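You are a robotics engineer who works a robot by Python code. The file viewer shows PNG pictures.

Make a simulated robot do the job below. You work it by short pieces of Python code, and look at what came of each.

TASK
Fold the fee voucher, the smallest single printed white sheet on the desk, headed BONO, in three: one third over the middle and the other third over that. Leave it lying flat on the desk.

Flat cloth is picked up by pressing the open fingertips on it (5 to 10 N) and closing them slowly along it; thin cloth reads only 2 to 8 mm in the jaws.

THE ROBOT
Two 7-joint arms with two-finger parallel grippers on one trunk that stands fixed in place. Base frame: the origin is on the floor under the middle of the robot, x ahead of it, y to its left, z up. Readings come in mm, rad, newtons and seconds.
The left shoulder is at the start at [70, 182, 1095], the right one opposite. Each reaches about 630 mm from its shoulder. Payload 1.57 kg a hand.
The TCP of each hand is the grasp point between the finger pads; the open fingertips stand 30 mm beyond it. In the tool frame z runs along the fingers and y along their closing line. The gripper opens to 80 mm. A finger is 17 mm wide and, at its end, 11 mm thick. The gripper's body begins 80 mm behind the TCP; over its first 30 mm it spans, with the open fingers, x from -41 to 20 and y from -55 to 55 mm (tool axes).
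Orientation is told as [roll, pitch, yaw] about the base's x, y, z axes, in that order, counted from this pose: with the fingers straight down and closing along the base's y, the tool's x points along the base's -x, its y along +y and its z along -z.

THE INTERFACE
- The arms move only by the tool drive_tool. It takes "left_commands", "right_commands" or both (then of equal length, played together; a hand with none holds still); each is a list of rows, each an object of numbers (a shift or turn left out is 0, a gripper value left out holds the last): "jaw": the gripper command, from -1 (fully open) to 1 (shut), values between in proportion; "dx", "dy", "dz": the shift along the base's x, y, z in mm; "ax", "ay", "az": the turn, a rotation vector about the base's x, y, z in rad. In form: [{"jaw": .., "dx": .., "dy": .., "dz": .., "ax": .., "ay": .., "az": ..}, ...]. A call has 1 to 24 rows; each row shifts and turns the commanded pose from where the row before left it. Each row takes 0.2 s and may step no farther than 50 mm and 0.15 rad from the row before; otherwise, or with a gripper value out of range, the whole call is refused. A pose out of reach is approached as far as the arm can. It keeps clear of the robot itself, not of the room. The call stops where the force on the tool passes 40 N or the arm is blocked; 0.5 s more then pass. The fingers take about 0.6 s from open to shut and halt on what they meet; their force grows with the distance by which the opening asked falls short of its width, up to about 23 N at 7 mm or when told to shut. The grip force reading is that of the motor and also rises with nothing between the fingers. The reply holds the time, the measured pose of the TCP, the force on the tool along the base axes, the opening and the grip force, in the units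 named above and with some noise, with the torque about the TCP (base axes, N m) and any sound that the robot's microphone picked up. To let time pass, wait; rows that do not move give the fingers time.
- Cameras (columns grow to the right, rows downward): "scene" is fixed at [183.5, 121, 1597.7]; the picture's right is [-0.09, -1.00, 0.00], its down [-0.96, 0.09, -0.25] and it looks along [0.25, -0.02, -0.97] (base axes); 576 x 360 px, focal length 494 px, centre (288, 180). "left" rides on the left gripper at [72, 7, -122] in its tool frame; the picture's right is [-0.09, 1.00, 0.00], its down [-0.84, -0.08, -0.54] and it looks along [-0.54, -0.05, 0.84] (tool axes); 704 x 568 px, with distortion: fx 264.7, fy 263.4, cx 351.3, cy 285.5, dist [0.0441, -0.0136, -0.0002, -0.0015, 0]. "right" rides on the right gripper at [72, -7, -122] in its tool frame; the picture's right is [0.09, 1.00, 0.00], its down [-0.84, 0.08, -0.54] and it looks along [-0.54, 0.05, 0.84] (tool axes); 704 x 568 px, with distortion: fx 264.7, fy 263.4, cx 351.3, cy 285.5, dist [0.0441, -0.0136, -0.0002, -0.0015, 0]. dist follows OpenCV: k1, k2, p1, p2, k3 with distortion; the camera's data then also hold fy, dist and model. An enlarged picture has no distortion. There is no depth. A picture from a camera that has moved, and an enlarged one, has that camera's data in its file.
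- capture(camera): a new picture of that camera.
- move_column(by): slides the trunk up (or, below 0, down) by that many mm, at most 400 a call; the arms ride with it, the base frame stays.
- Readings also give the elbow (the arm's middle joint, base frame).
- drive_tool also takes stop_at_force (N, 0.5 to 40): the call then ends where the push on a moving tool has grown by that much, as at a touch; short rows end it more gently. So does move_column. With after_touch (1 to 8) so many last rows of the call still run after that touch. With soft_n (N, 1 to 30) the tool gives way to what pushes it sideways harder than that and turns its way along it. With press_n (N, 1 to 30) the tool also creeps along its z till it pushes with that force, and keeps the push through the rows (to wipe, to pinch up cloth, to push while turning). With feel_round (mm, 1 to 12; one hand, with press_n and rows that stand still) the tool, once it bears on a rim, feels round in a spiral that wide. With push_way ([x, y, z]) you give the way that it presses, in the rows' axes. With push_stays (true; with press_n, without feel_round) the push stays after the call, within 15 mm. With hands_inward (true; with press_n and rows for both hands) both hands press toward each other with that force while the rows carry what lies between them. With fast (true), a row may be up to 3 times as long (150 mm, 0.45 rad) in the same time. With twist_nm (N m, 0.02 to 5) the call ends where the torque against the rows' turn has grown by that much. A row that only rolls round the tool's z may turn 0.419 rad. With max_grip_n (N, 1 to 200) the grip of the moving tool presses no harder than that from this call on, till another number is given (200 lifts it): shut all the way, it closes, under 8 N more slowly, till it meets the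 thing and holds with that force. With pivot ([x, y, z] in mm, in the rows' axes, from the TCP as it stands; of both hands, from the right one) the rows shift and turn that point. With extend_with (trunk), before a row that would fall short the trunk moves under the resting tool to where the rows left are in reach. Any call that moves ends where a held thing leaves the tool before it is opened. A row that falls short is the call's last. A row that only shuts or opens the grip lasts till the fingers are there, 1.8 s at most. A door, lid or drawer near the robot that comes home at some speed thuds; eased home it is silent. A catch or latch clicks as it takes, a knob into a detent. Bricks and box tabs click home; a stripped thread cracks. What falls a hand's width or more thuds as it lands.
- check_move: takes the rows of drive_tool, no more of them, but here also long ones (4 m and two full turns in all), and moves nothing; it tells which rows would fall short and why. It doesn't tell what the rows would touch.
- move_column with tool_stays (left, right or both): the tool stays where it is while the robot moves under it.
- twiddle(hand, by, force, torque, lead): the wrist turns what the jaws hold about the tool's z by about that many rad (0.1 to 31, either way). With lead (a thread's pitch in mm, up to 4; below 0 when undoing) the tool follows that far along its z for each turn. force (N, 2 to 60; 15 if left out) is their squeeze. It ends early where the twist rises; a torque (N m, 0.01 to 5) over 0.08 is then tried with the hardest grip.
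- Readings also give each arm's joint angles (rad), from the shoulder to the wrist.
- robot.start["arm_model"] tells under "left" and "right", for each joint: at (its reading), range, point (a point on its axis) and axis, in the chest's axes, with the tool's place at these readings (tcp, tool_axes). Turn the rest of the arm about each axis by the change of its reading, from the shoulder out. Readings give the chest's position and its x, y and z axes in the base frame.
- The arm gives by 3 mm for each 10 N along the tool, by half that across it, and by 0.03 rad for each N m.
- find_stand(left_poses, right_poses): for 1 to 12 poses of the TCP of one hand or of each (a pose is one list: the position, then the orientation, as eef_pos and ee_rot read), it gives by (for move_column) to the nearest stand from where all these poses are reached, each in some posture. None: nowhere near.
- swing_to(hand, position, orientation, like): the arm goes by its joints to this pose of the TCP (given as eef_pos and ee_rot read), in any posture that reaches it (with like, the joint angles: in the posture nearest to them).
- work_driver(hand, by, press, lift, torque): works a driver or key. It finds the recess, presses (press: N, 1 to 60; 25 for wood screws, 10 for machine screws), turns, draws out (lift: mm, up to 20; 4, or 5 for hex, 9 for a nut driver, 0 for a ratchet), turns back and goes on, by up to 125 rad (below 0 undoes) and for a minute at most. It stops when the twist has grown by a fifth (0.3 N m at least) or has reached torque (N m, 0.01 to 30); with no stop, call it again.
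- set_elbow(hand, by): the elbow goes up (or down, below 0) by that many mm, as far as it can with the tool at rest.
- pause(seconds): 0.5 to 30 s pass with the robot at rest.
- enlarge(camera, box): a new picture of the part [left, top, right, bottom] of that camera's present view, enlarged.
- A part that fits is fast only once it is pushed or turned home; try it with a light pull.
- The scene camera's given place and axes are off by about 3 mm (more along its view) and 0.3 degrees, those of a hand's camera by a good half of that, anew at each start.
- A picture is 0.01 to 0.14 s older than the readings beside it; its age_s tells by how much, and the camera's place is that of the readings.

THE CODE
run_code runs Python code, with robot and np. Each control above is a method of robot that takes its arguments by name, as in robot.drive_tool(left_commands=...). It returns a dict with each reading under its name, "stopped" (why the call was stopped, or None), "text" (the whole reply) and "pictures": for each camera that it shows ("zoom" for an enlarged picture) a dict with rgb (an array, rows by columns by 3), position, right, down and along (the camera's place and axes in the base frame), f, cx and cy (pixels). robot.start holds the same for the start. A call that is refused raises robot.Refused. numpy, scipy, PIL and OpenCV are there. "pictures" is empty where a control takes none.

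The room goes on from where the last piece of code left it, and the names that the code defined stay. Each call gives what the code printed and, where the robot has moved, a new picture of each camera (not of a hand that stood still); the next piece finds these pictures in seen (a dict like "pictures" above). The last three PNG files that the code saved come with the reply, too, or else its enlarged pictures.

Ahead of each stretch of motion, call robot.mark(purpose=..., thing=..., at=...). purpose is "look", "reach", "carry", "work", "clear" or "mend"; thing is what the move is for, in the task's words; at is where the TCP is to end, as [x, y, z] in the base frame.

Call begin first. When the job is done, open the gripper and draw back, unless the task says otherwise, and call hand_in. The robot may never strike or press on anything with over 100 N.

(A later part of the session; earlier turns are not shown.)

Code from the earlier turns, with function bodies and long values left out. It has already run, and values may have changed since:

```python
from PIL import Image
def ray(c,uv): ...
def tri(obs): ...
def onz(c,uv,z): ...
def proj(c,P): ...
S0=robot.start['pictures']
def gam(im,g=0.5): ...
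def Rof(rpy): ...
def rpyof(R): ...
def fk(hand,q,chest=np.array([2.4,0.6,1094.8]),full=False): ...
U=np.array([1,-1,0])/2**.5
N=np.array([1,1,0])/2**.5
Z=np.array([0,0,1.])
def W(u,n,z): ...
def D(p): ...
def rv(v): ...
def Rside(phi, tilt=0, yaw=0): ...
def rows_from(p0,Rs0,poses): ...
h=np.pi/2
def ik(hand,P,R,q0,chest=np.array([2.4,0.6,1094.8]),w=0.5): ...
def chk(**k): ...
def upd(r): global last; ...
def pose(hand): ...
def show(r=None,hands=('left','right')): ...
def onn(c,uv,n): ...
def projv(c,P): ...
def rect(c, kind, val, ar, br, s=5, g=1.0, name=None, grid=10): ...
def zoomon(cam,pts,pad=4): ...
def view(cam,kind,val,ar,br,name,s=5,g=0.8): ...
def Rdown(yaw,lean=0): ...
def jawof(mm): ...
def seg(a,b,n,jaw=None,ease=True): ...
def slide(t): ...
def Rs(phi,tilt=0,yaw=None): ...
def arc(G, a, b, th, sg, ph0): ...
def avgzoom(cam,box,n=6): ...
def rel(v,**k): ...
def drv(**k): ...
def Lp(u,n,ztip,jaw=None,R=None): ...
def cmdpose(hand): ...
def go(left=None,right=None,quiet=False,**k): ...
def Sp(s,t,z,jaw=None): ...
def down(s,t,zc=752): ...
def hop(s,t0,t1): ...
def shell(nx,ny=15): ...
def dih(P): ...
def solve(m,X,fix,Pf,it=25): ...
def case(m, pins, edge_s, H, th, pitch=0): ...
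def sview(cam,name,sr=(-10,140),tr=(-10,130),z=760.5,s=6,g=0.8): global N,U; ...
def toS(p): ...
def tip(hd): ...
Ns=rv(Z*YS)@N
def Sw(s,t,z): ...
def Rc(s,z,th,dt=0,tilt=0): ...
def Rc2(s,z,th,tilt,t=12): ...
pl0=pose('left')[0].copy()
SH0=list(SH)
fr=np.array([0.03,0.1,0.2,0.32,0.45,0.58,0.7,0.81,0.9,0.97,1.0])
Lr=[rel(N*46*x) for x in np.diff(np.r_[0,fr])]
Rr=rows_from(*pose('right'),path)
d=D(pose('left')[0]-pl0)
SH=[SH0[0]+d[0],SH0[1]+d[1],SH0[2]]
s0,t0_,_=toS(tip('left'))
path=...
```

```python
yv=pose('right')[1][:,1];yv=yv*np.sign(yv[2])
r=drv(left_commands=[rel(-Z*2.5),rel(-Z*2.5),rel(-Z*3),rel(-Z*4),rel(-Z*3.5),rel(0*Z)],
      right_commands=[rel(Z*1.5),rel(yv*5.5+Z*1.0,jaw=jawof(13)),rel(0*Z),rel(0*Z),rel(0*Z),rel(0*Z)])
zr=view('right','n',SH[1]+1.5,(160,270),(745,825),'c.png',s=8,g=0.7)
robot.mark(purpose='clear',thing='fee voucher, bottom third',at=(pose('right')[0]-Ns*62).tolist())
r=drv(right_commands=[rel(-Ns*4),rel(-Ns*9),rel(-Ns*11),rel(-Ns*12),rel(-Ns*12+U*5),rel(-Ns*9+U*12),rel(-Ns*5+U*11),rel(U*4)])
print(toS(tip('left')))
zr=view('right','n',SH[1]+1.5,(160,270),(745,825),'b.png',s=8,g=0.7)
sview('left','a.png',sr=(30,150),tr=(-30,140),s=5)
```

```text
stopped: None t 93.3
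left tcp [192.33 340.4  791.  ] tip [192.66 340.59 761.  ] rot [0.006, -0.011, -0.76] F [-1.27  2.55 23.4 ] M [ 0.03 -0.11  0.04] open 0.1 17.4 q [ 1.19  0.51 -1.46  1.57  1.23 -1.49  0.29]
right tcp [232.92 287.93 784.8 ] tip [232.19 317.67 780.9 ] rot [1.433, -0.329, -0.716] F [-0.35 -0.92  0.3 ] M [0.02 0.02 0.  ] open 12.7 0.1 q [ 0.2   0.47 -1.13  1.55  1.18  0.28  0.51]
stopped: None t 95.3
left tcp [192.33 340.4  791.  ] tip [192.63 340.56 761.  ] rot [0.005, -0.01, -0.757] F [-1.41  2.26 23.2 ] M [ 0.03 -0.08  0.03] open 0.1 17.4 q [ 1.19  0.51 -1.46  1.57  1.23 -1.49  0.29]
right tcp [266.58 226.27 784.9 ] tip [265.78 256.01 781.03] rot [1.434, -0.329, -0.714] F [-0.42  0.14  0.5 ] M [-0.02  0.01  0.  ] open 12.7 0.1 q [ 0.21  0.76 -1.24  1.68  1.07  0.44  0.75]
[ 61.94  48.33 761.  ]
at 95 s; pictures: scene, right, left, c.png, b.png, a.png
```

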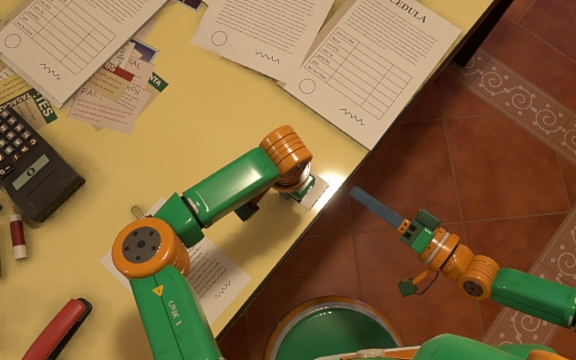

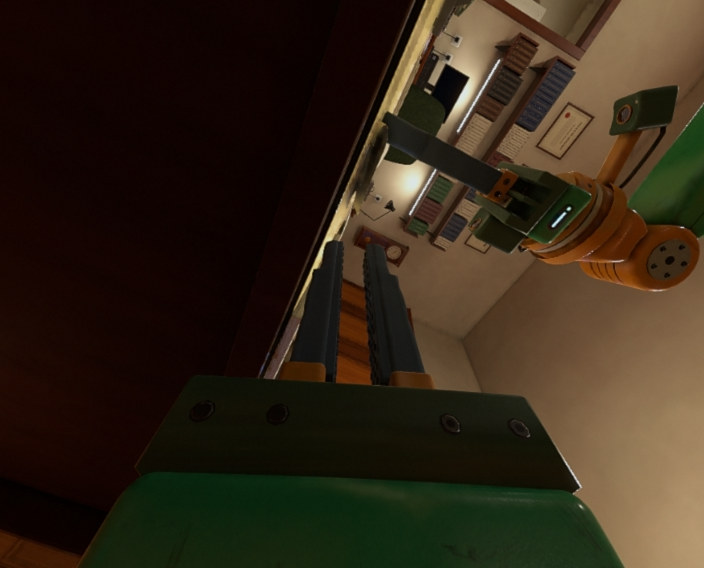

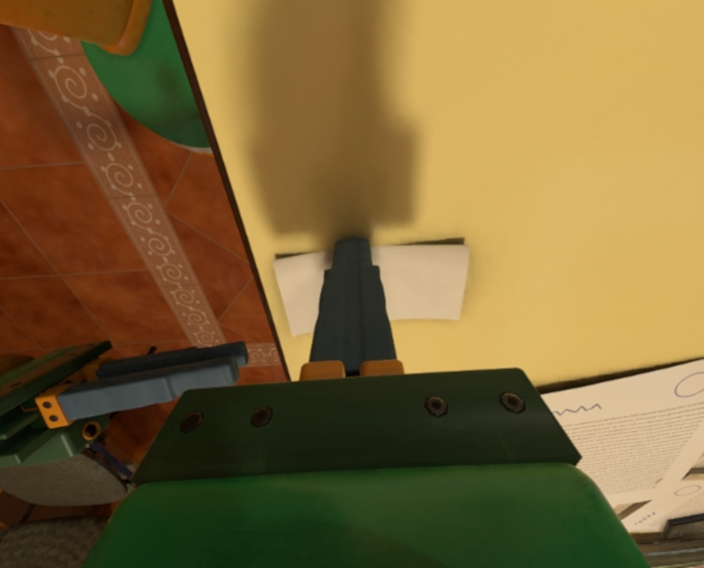

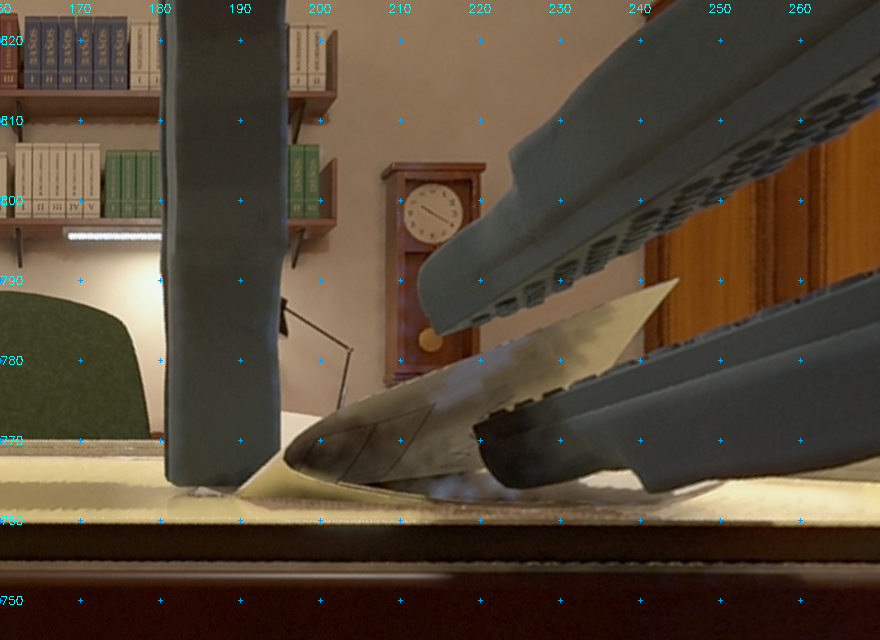

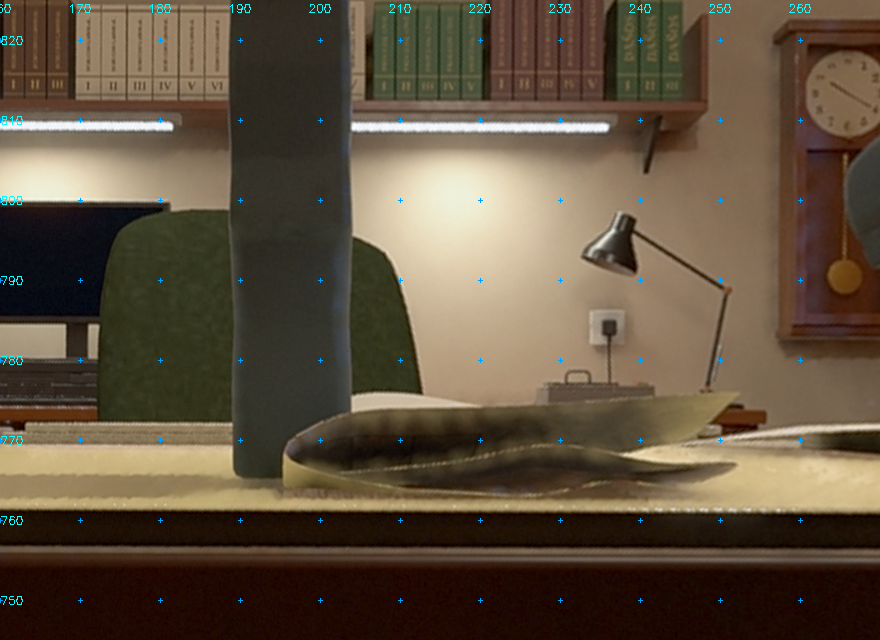

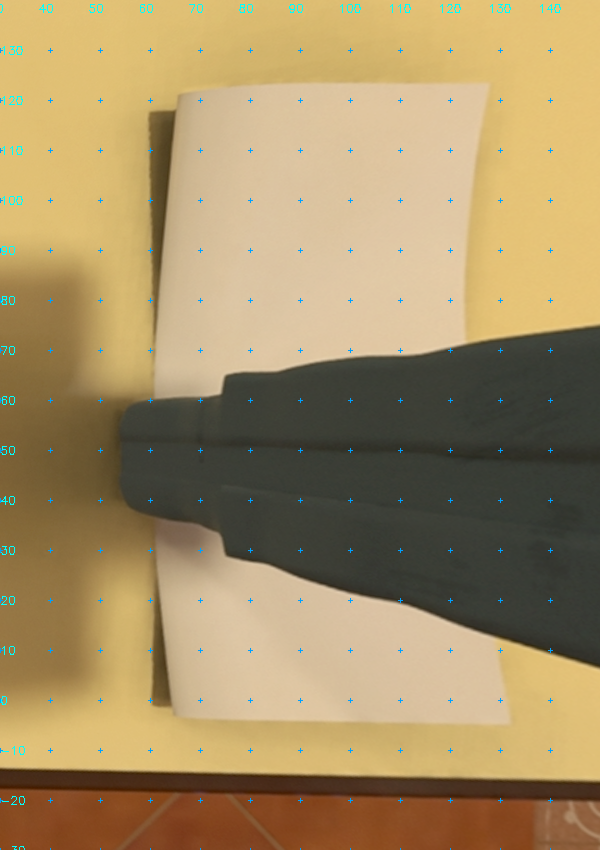

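```python
robot.mark(purpose='work',thing='fee voucher, crease the second fold',at=Sp(64,110,761)[0].tolist())
def hop2(s0,t0,s1,t1,zh=786): return [Sp(s0,t0,761),Sp(s0,t0,776),Sp(s0+(s1-s0)*0.15,t0+(t1-t0)*0.15,zh),Sp(s0+(s1-s0)*0.92,t0+(t1-t0)*0.92,zh+1)]
def down(s,t,zc=752): return [Sp(s,t,779),Sp(s,t,770),Sp(s,t,763.5),Sp(s,t,758),Sp(s,t,zc+1.5),Sp(s,t,zc),Sp(s,t,zc)]
s0,t0_,_=toS(tip('left'))
r=go(left=hop2(s0,t0_,64,29)+down(64,29));print(toS(tip('left')))
zr=view('right','n',SH[1]+1.5,(160,270),(745,805),'b.png',s=8,g=0.7)
sview('left','a.png',sr=(30,150),tr=(-30,140),s=4)
```

```text
stopped: None t 97.7
left tcp [195.37 320.11 791.5 ] tip [195.25 320.16 761.5 ] rot [0.002, 0.004, -0.756] F [-3.39  2.97 27.1 ] M [ 0.05 -0.11  0.03] open 0.1 17.0 q [ 1.18  0.46 -1.46  1.58  1.22 -1.52  0.36]
[ 64.03  27.87 761.5 ]
at 98 s; pictures: scene, left, b.png, a.png
```

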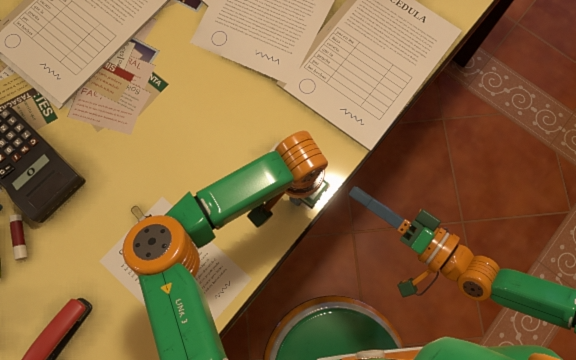

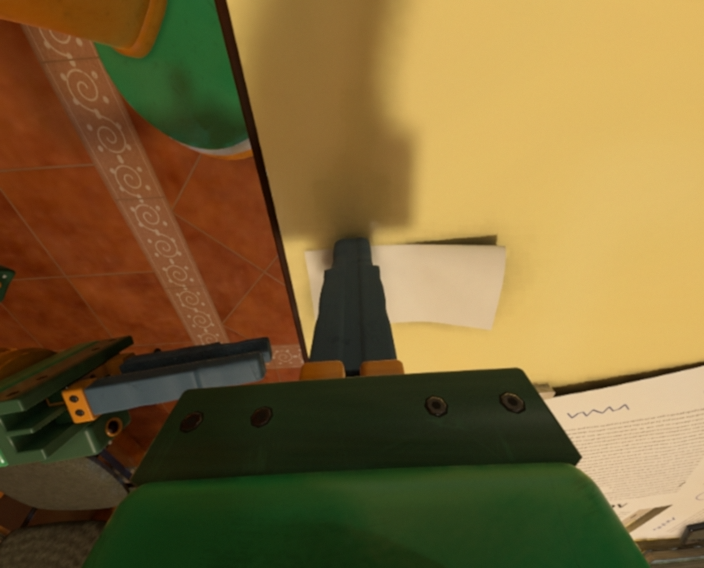

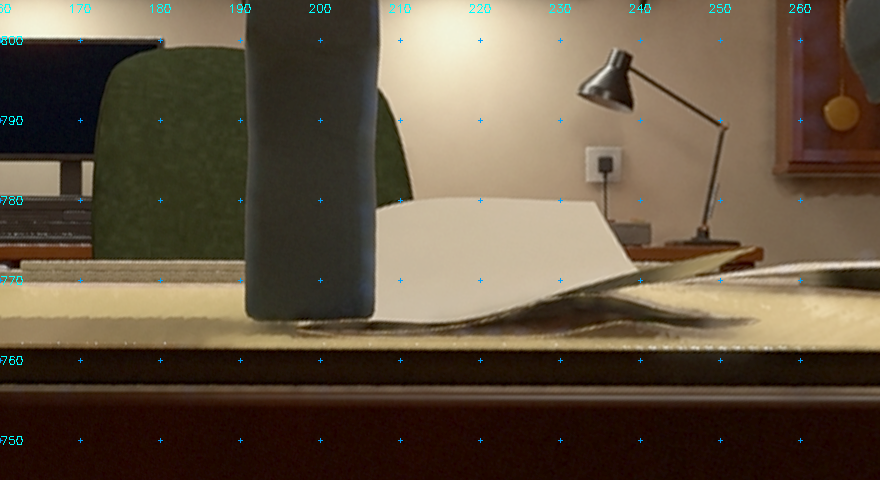

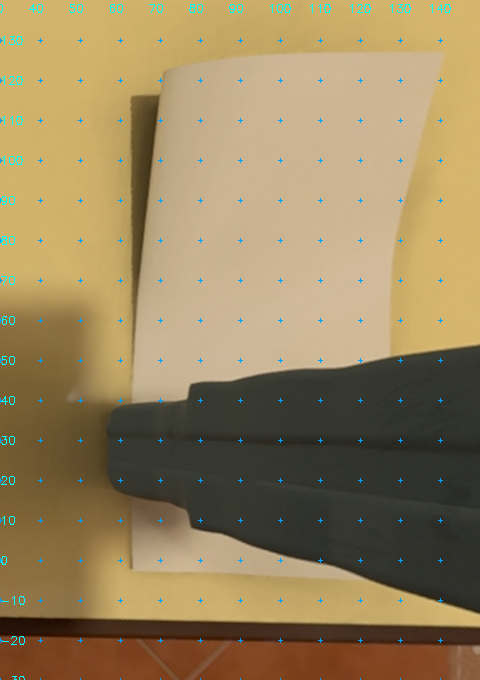

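```python
s0,t0_,_=toS(tip('left'))
r=go(left=hop2(s0,t0_,66,9)+down(66,9));print(toS(tip('left')))
sview('left','c.png',sr=(30,150),tr=(-30,140),s=4)
s0,t0_,_=toS(tip('left'))
r=go(left=[Sp(s0,t0_,761),Sp(s0,t0_,776),Sp(s0,t0_+4,790),Sp(66,36,795),Sp(67,63,792)]+down(67,67));print(toS(tip('left')))
zr=view('right','n',SH[1]+1.5,(160,270),(745,805),'b.png',s=8,g=0.7)
sview('left','a.png',sr=(30,150),tr=(-30,140),s=4)
```

```text
stopped: None t 99.9
left tcp [197.99 300.52 791.4 ] tip [197.96 300.49 761.4 ] rot [-0.001, 0.001, -0.766] F [-0.28  0.14 21.8 ] M [ 0.07 -0.1  -0.02] open 0.1 17.5 q [ 1.16  0.43 -1.46  1.64  1.2  -1.54  0.43]
[ 66.22   8.14 761.4 ]
stopped: None t 102.4
left tcp [197.99 360.62 791.3 ] tip [197.99 360.65 761.3 ] rot [0.001, 0.0, -0.756] F [-2.33  1.77 23.7 ] M [ 0.13 -0.05  0.02] open 0.1 17.5 q [ 1.2   0.48 -1.44  1.43  1.26 -1.49  0.18]
[ 67.82  68.28 761.3 ]
at 102 s; pictures: scene, left, c.png, b.png, a.png
```

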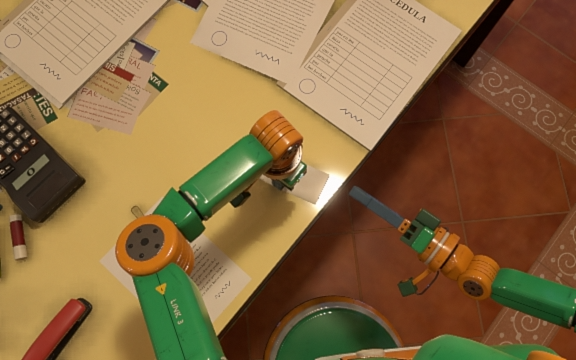

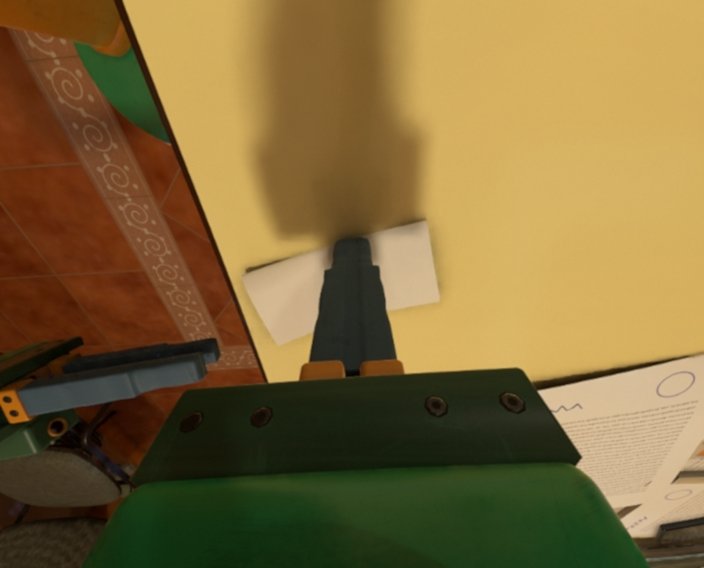

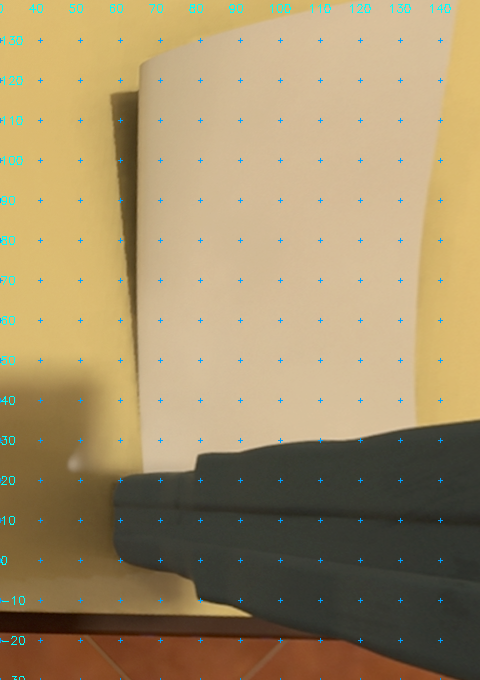

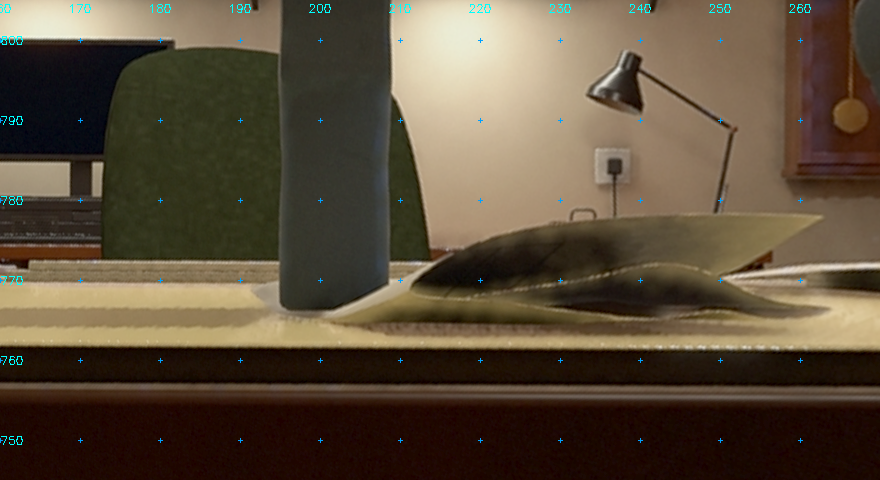

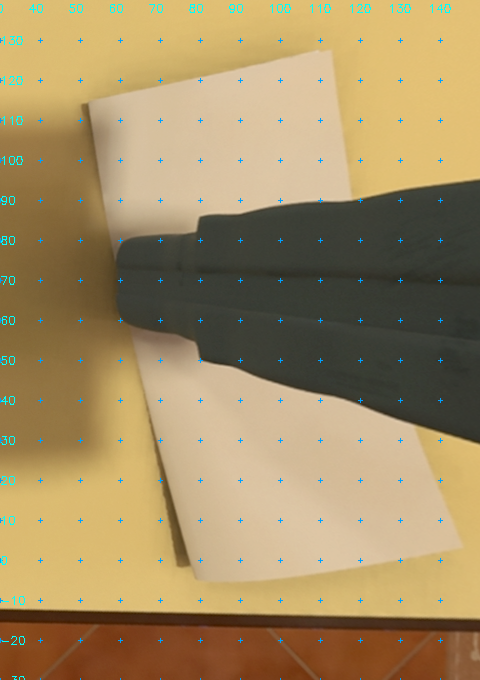

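```python
def reSH(p0,p1):
    # p0,p1: near and far end of crease 2 in present sheet coords -> new frame with crease at s=60, t=0..120
    global SH
    p0=np.array(p0,float);p1=np.array(p1,float);m=D(Sw(*((p0+p1)/2),0));d=p1-p0
    a=SH[2]+np.arctan2(-d[0],d[1])
    SH=[m[0]-60*np.cos(a)+60*np.sin(a),m[1]-60*np.sin(a)-60*np.cos(a),a];print('SH',SH[:2],np.degrees(a))
reSH((74.5,-2),(51,115))
s0,t0_,_=toS(tip('left'));print(s0,t0_)
p,R=pose('left')
path=[(p,R),(p+Z*8,R),(p+Z*18,R),(p+Z*26,R)];path+=seg(path[-1],Sp(64,90,788),2)
r=go(left=path);print(toS(tip('left')))
zr=view('right','n',298,(170,280),(745,805),'b.png',s=8,g=0.7)
sview('left','a.png',sr=(30,150),tr=(-30,140),s=4)
```

```text
SH [np.float64(148.08273422137086), np.float64(276.89901566372043)] 12.857011986442663
67.29220330202281 70.55046735183889
stopped: None t 104.0
left tcp [190.14 379.08 816.8 ] tip [190.01 378.71 786.8 ] rot [-0.011, 0.007, -0.565] F [ 0.07 -0.78  0.3 ] M [-0.    0.01 -0.01] open 0.1 17.1 q [ 1.25  0.55 -1.37  1.47  1.31 -1.56  0.32]
[ 63.53  89.93 786.8 ]
at 104 s; pictures: scene, left, b.png, a.png
```

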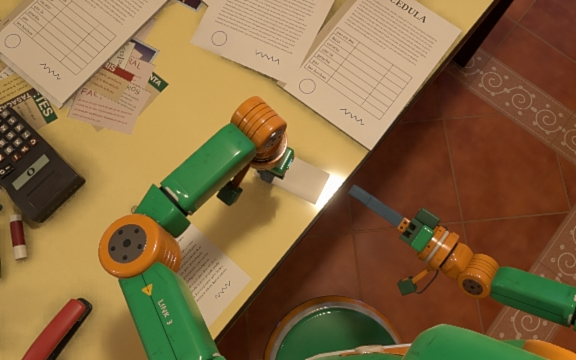

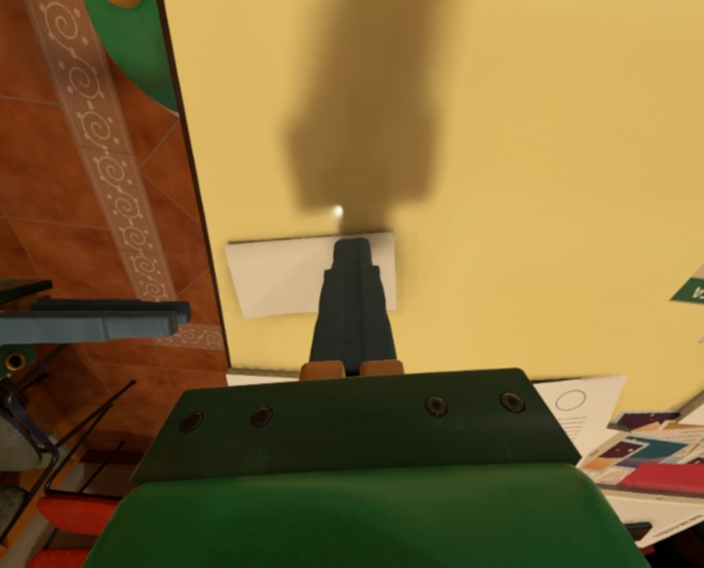

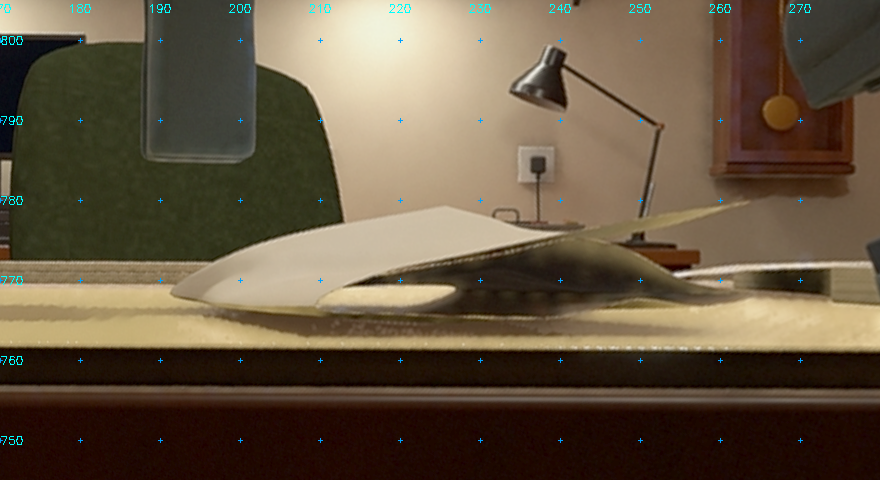

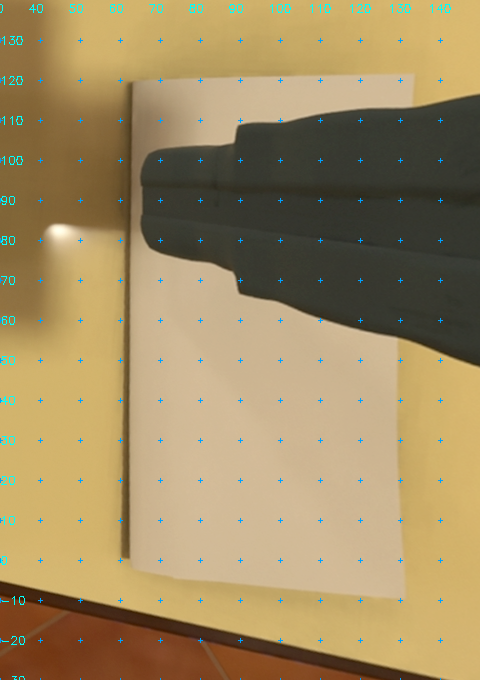

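```python
def lift():
    p,R=pose('left');return [(p-Z*3,R),(p+Z*2,R),(p+Z*9,R),(p+Z*17,R),(p+Z*23,R)]
r=go(left=down(64.5,90));print(toS(tip('left')))
path=lift();path+=seg(path[-1],Sp(64.5,110.5,786),2)+down(64.5,110.5)
r=go(left=path);print(toS(tip('left')))
sview('left','c.png',sr=(30,150),tr=(-30,140),s=4)
path=lift();path+=seg(path[-1],Sp(64.5,110,800),2)
r=go(left=path)
zr=view('right','n',298,(170,280),(745,805),'b.png',s=8,g=0.7)
sview('left','a.png',sr=(30,150),tr=(-30,140),s=4)
```

```text
stopped: None t 105.5
left tcp [190.64 379.86 791.6 ] tip [190.77 380.07 761.6 ] rot [0.006, -0.006, -0.558] F [-0.92  2.9  21.9 ] M [ 0.13 -0.12  0.  ] open 0.1 16.8 q [ 1.19  0.53 -1.4   1.41  1.24 -1.49  0.31]
[ 64.58  91.09 761.6 ]
stopped: None t 108.4
left tcp [186.46 398.88 790.9 ] tip [186.54 398.96 760.9 ] rot [0.002, -0.003, -0.557] F [-1.98  2.97 23.4 ] M [ 0.08 -0.11 -0.01] open 0.1 17.0 q [ 1.21  0.54 -1.42  1.33  1.28 -1.46  0.22]
[ 64.65 110.44 760.9 ]
stopped: None t 110.3
left tcp [186.96 398.53 830.  ] tip [186.86 398.44 800.  ] rot [-0.002, 0.004, -0.563] F [-0.07  0.35  0.7 ] M [-0.01  0.01  0.01] open 0.1 17.5 q [ 1.29  0.57 -1.37  1.42  1.33 -1.58  0.25]
at 110 s; pictures: scene, left, c.png, b.png, a.png
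```

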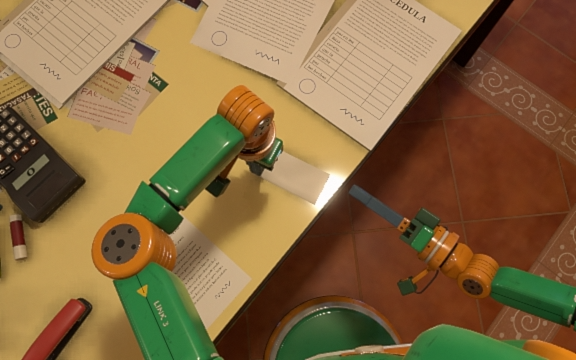

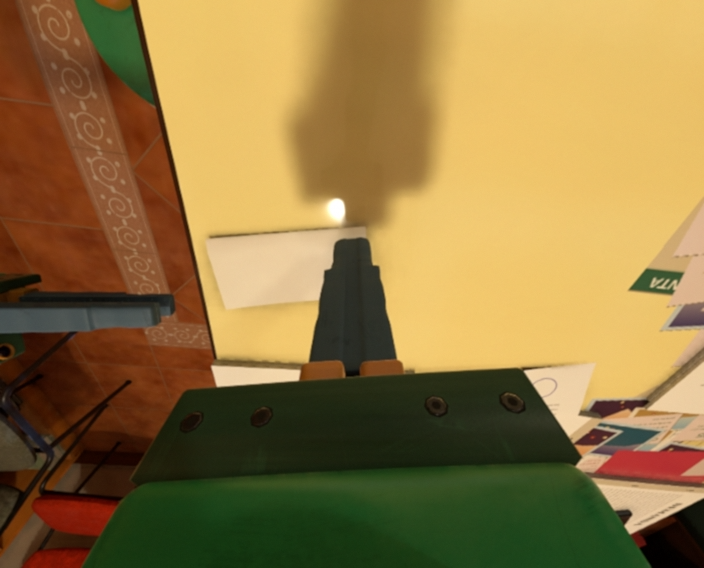

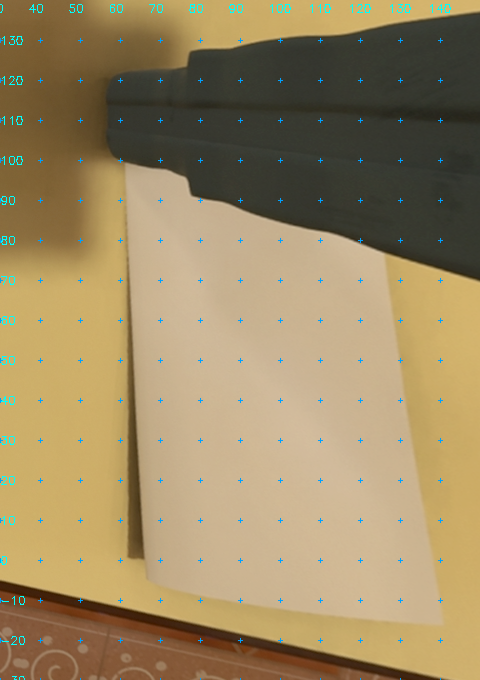

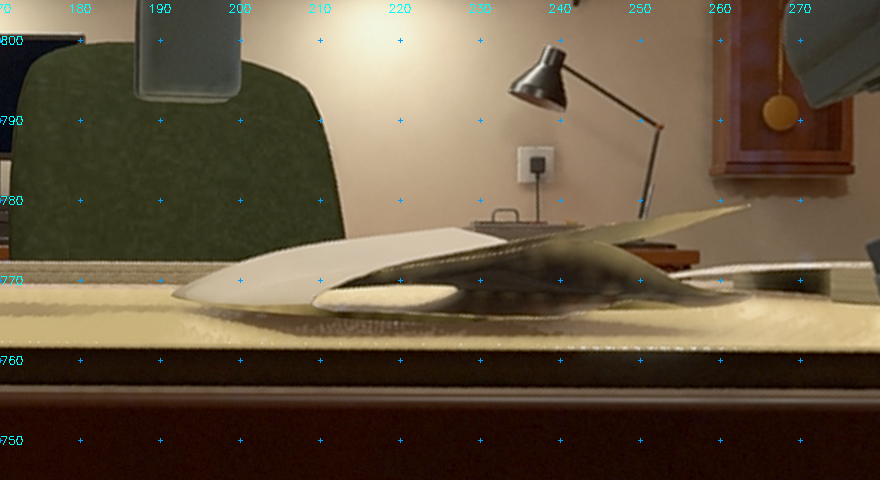

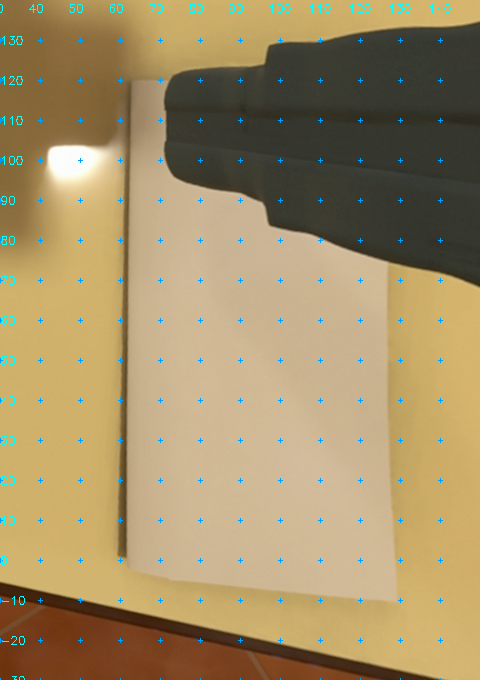

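```python
zr=view('right','n',298,(185,275),(755,790),'b.png',s=14,g=0.5)
print(D(zr['position']))
cl=robot.capture(camera='left')['pictures']['left']
zs=view('scene','z',760,(160,300),(265,440),'a.png',s=5)
for nm,pr,pl in [('flap near corner',(263.8,779.5),(129.3,-10.3)),('crease2 near',(209.2,767.2),(61.7,-1.8)),('crease2 far',(191.4,768),(62.7,120))]:
    p,e=tri([(zr,proj(zr,W(pr[0],298,pr[1]))),(cl,proj(cl,Sw(pl[0],pl[1],760.5)))]);print(nm,D(p),toS(p),e)
print('desk edge in right cam',D(onn(zr,proj(zr,W(230,298,761.5)),279.3)))
```

```text
[204.21  99.98 771.5 ]
flap near corner [263.91 303.24 778.37] [118.78  -0.09 778.37] [np.float64(2.0), np.float64(2.0)]
crease2 near [207.54 291.67 766.61] [ 61.25   1.17 766.61] [np.float64(1.7), np.float64(1.7)]
crease2 far [182.64 407.53 765.49] [ 62.76 119.66 765.49] [np.float64(1.8), np.float64(1.8)]
desk edge in right cam [227.57 279.3  762.46]
at 110 s; pictures: b.png, a.png
```

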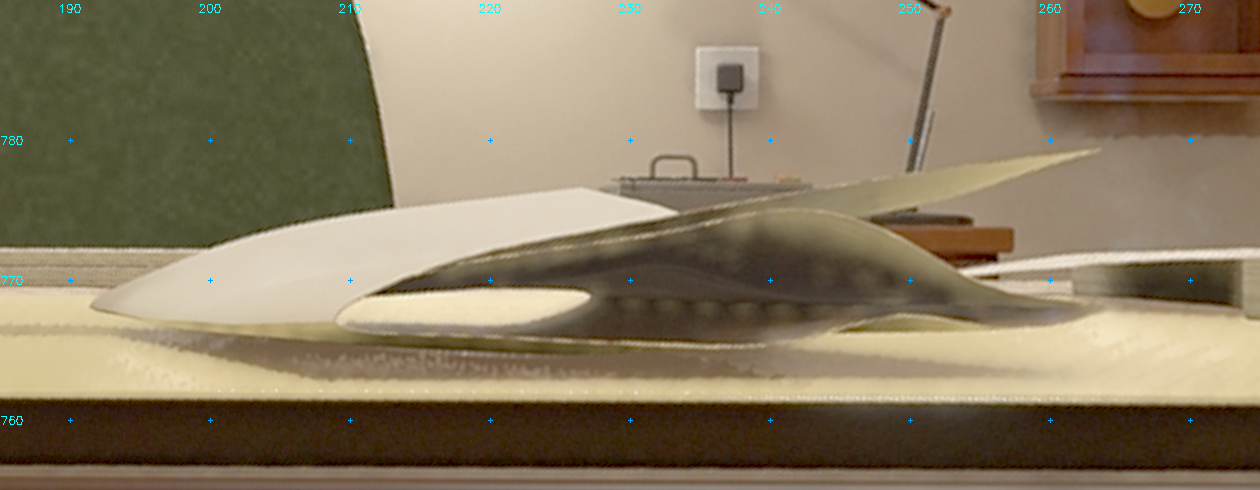

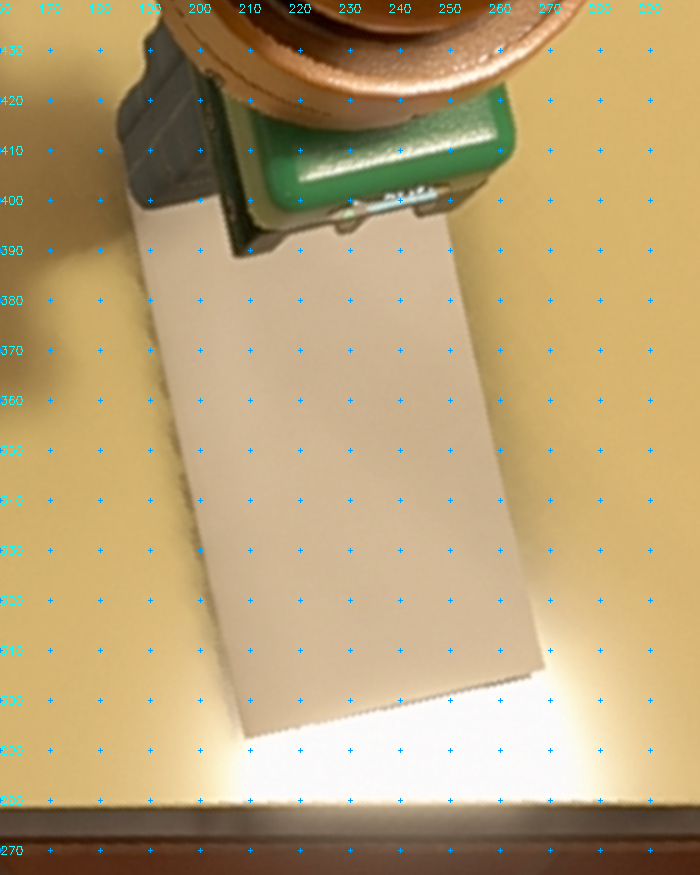

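```python
zr0=zr
r=go(left=[Sp(61,110.5,794),Sp(58.5,110.5,786)]+down(58.5,110.5,749)+[Sp(58.5,110.5,749)]*2);print(toS(tip('left')))
sview('left','c.png',sr=(30,150),tr=(-30,140),s=4)
path=lift();path+=seg(path[-1],Sp(58.5,91,788),2)
r=go(left=path)
zr=view('right','n',298,(185,275),(755,790),'b.png',s=14,g=0.5)
sview('left','a.png',sr=(30,150),tr=(-30,140),s=4)
```

```text
stopped: None t 112.6
left tcp [178.69 397.75 791.8 ] tip [178.88 397.85 761.8 ] rot [0.002, -0.007, -0.566] F [-3.68  2.55 31.9 ] M [ 0.04 -0.13  0.  ] open 0.1 17.7 q [ 1.19  0.57 -1.4   1.37  1.26 -1.47  0.23]
[ 56.94 111.07 761.8 ]
stopped: None t 114.5
left tcp [186.75 378.09 819.1 ] tip [186.35 377.81 789.1 ] rot [-0.006, 0.015, -0.557] F [ 0.14  0.28 -0.2 ] M [-0.    0.01  0.  ] open 0.1 17.0 q [ 1.24  0.56 -1.36  1.49  1.3  -1.58  0.34]
at 114 s; pictures: scene, left, c.png, b.png, a.png
```

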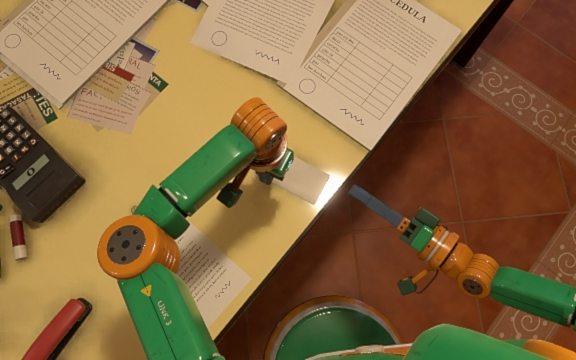

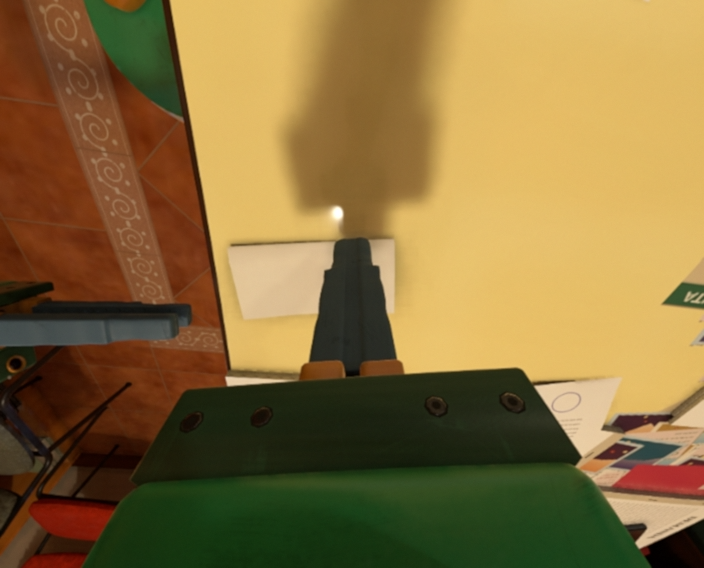

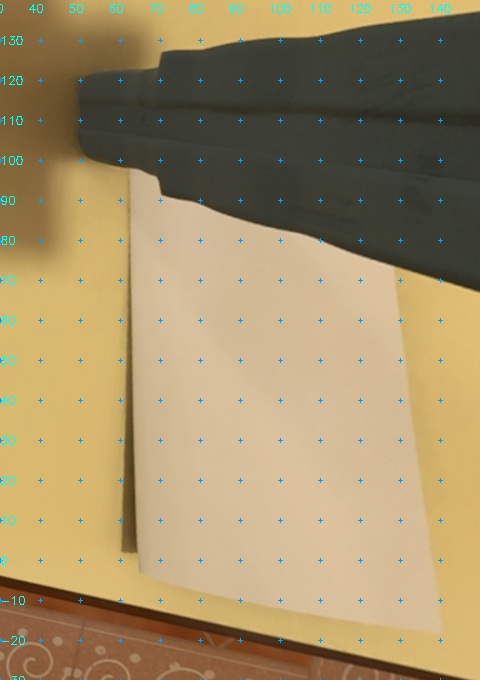

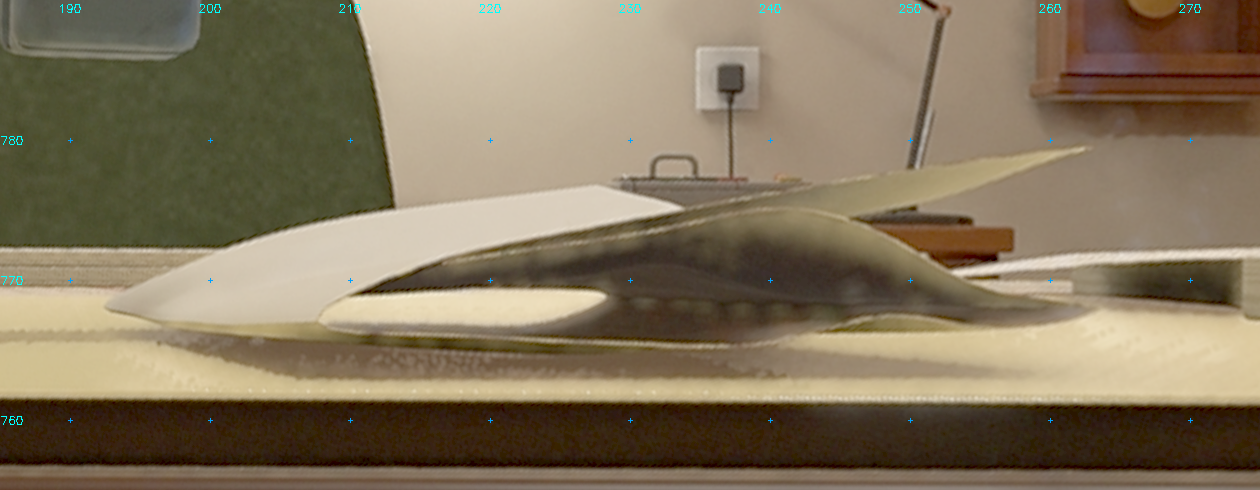

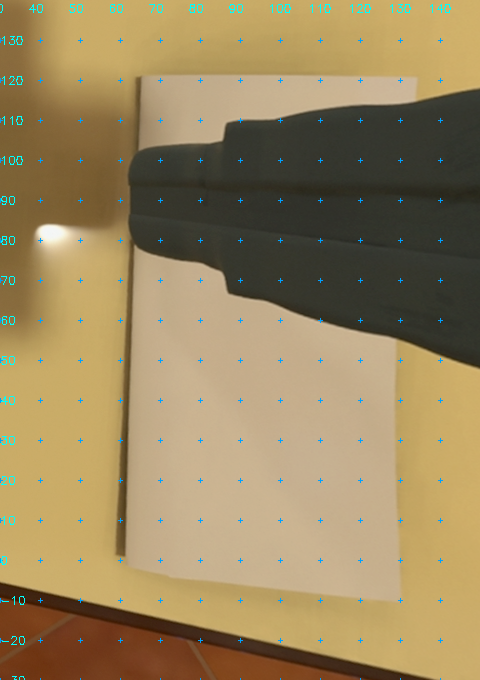

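```python
path=seg(pose('left'),Sp(67,11,787),4)+down(67,11,749)+[Sp(67,11,749)]
r=go(left=path);print(toS(tip('left')))
zr=view('right','n',298,(185,275),(755,790),'c.png',s=14,g=0.5)
path=lift();path+=seg(path[-1],Sp(67,31,788),2)
r=go(left=path)
zr=view('right','n',298,(185,275),(755,790),'b.png',s=14,g=0.5)
sview('left','a.png',sr=(30,150),tr=(-30,140),s=4)
```

```text
stopped: None t 116.9
left tcp [210.93 302.01 790.4 ] tip [211.32 302.31 760.4 ] rot [0.007, -0.015, -0.565] F [-0.35  1.91 35.6 ] M [ 0.06 -0.   -0.04] open 0.1 17.5 q [ 1.18  0.39 -1.46  1.58  1.2  -1.52  0.61]
[ 67.31  10.7  760.4 ]
stopped: None t 118.7
left tcp [205.91 323.29 818.4 ] tip [205.77 322.95 788.4 ] rot [-0.01, 0.007, -0.563] F [-0.21  0.21  0.7 ] M [0.01 0.01 0.05] open 0.1 17.2 q [ 1.24  0.45 -1.4   1.59  1.28 -1.6   0.56]
at 119 s; pictures: scene, left, c.png, b.png, a.png
```

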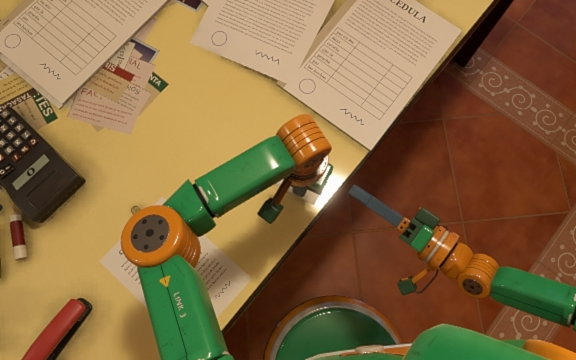

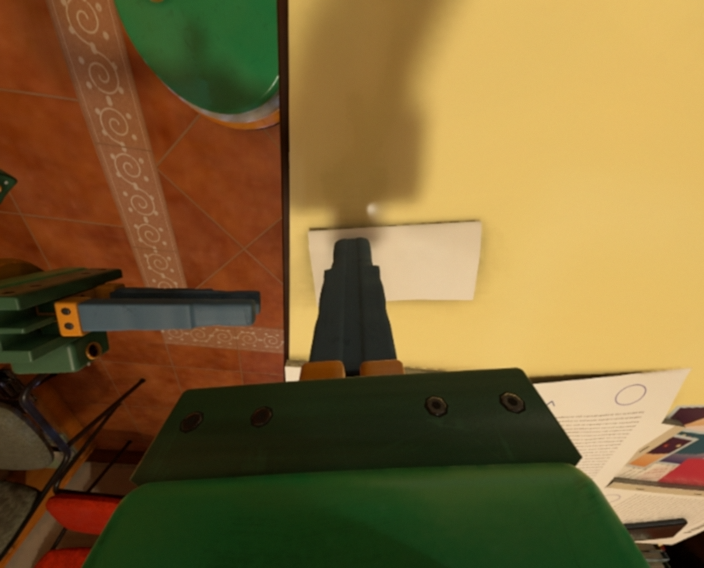

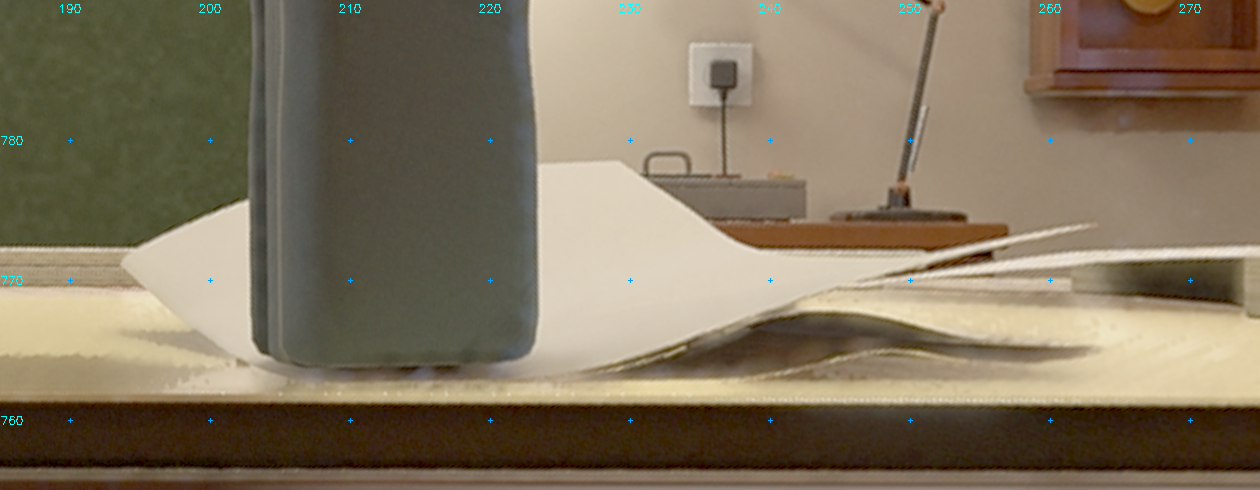

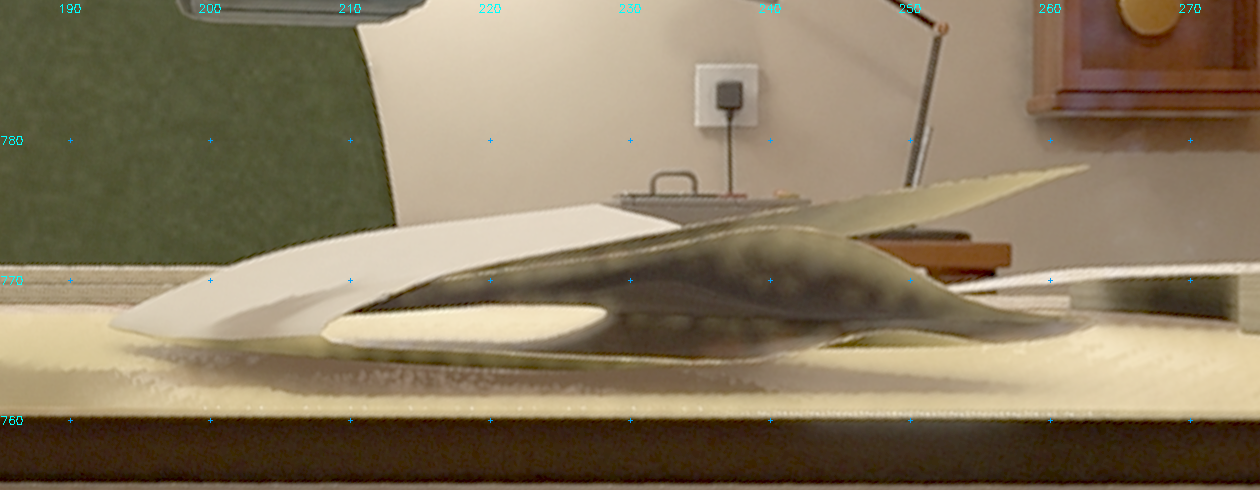

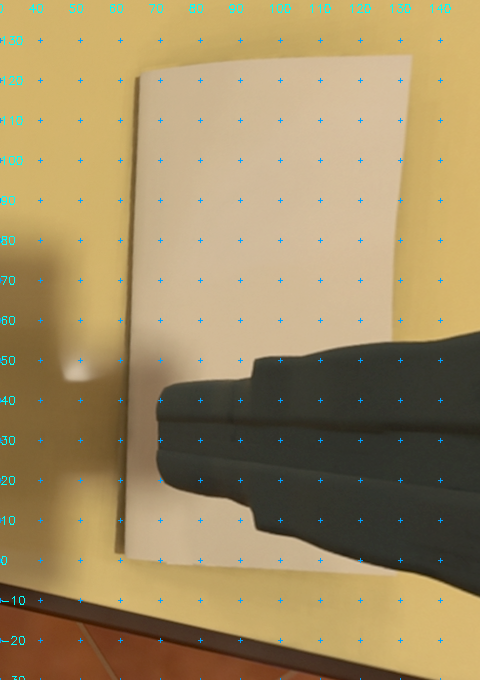

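```python
pl,Rl=pose('left');pr,Rr_=pose('right')
TL=W(110,370,930);TR=pr-N*35+U*15+Z*15
Lpath=[(pl+Z*5,Rl),(pl+Z*16-U*2,Rl,-1.0)];Lpath+=seg(Lpath[-1],(TL,Rl),7,-1.0)
Rpath=seg((pr,Rr_),(TR,Rr_),9);Rpath=[(p,R,-1.0 if i>=2 else None) for i,(p,R,_) in enumerate(Rpath)]
print(chk(left_commands=rows_from(pl,Rl,Lpath),right_commands=rows_from(pr,Rr_,Rpath)))
robot.mark(purpose='clear',thing='fee voucher',at=TL.tolist())
r=go(left=Lpath,right=Rpath)
zr=view('right','n',298,(185,275),(755,795),'b.png',s=12,g=0.6)
zs=view('scene','z',760,(150,300),(265,440),'a.png',s=4)
now=robot.capture(camera='scene')['pictures']['scene']['rgb']
Image.fromarray((0.5*now+0.5*S0['scene']['rgb']).astype(np.uint8)).resize((1152,720),Image.LANCZOS).save('c.png')
```

```text
every row is in reach
stopped: None t 121.6
left tcp [110.73 369.53 931.2 ] tip [110.48 369.44 901.2 ] rot [-0.001, 0.009, -0.562] F [ 0.71 -0.57  0.4 ] M [ 0.01 -0.    0.02] open 79.9 0.1 q [ 1.51  0.9  -1.27  1.95  1.63 -1.82  0.49]
right tcp [280.86 191.2  800.1 ] tip [280.04 220.92 796.09] rot [1.429, -0.327, -0.712] F [ 0.28 -0.42  0.  ] M [ 0.01 -0.   -0.01] open 80.0 0.0 q [ 0.17  0.95 -1.24  1.82  1.06  0.49  0.79]
at 122 s; pictures: scene, right, left, b.png, a.png, c.png
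```

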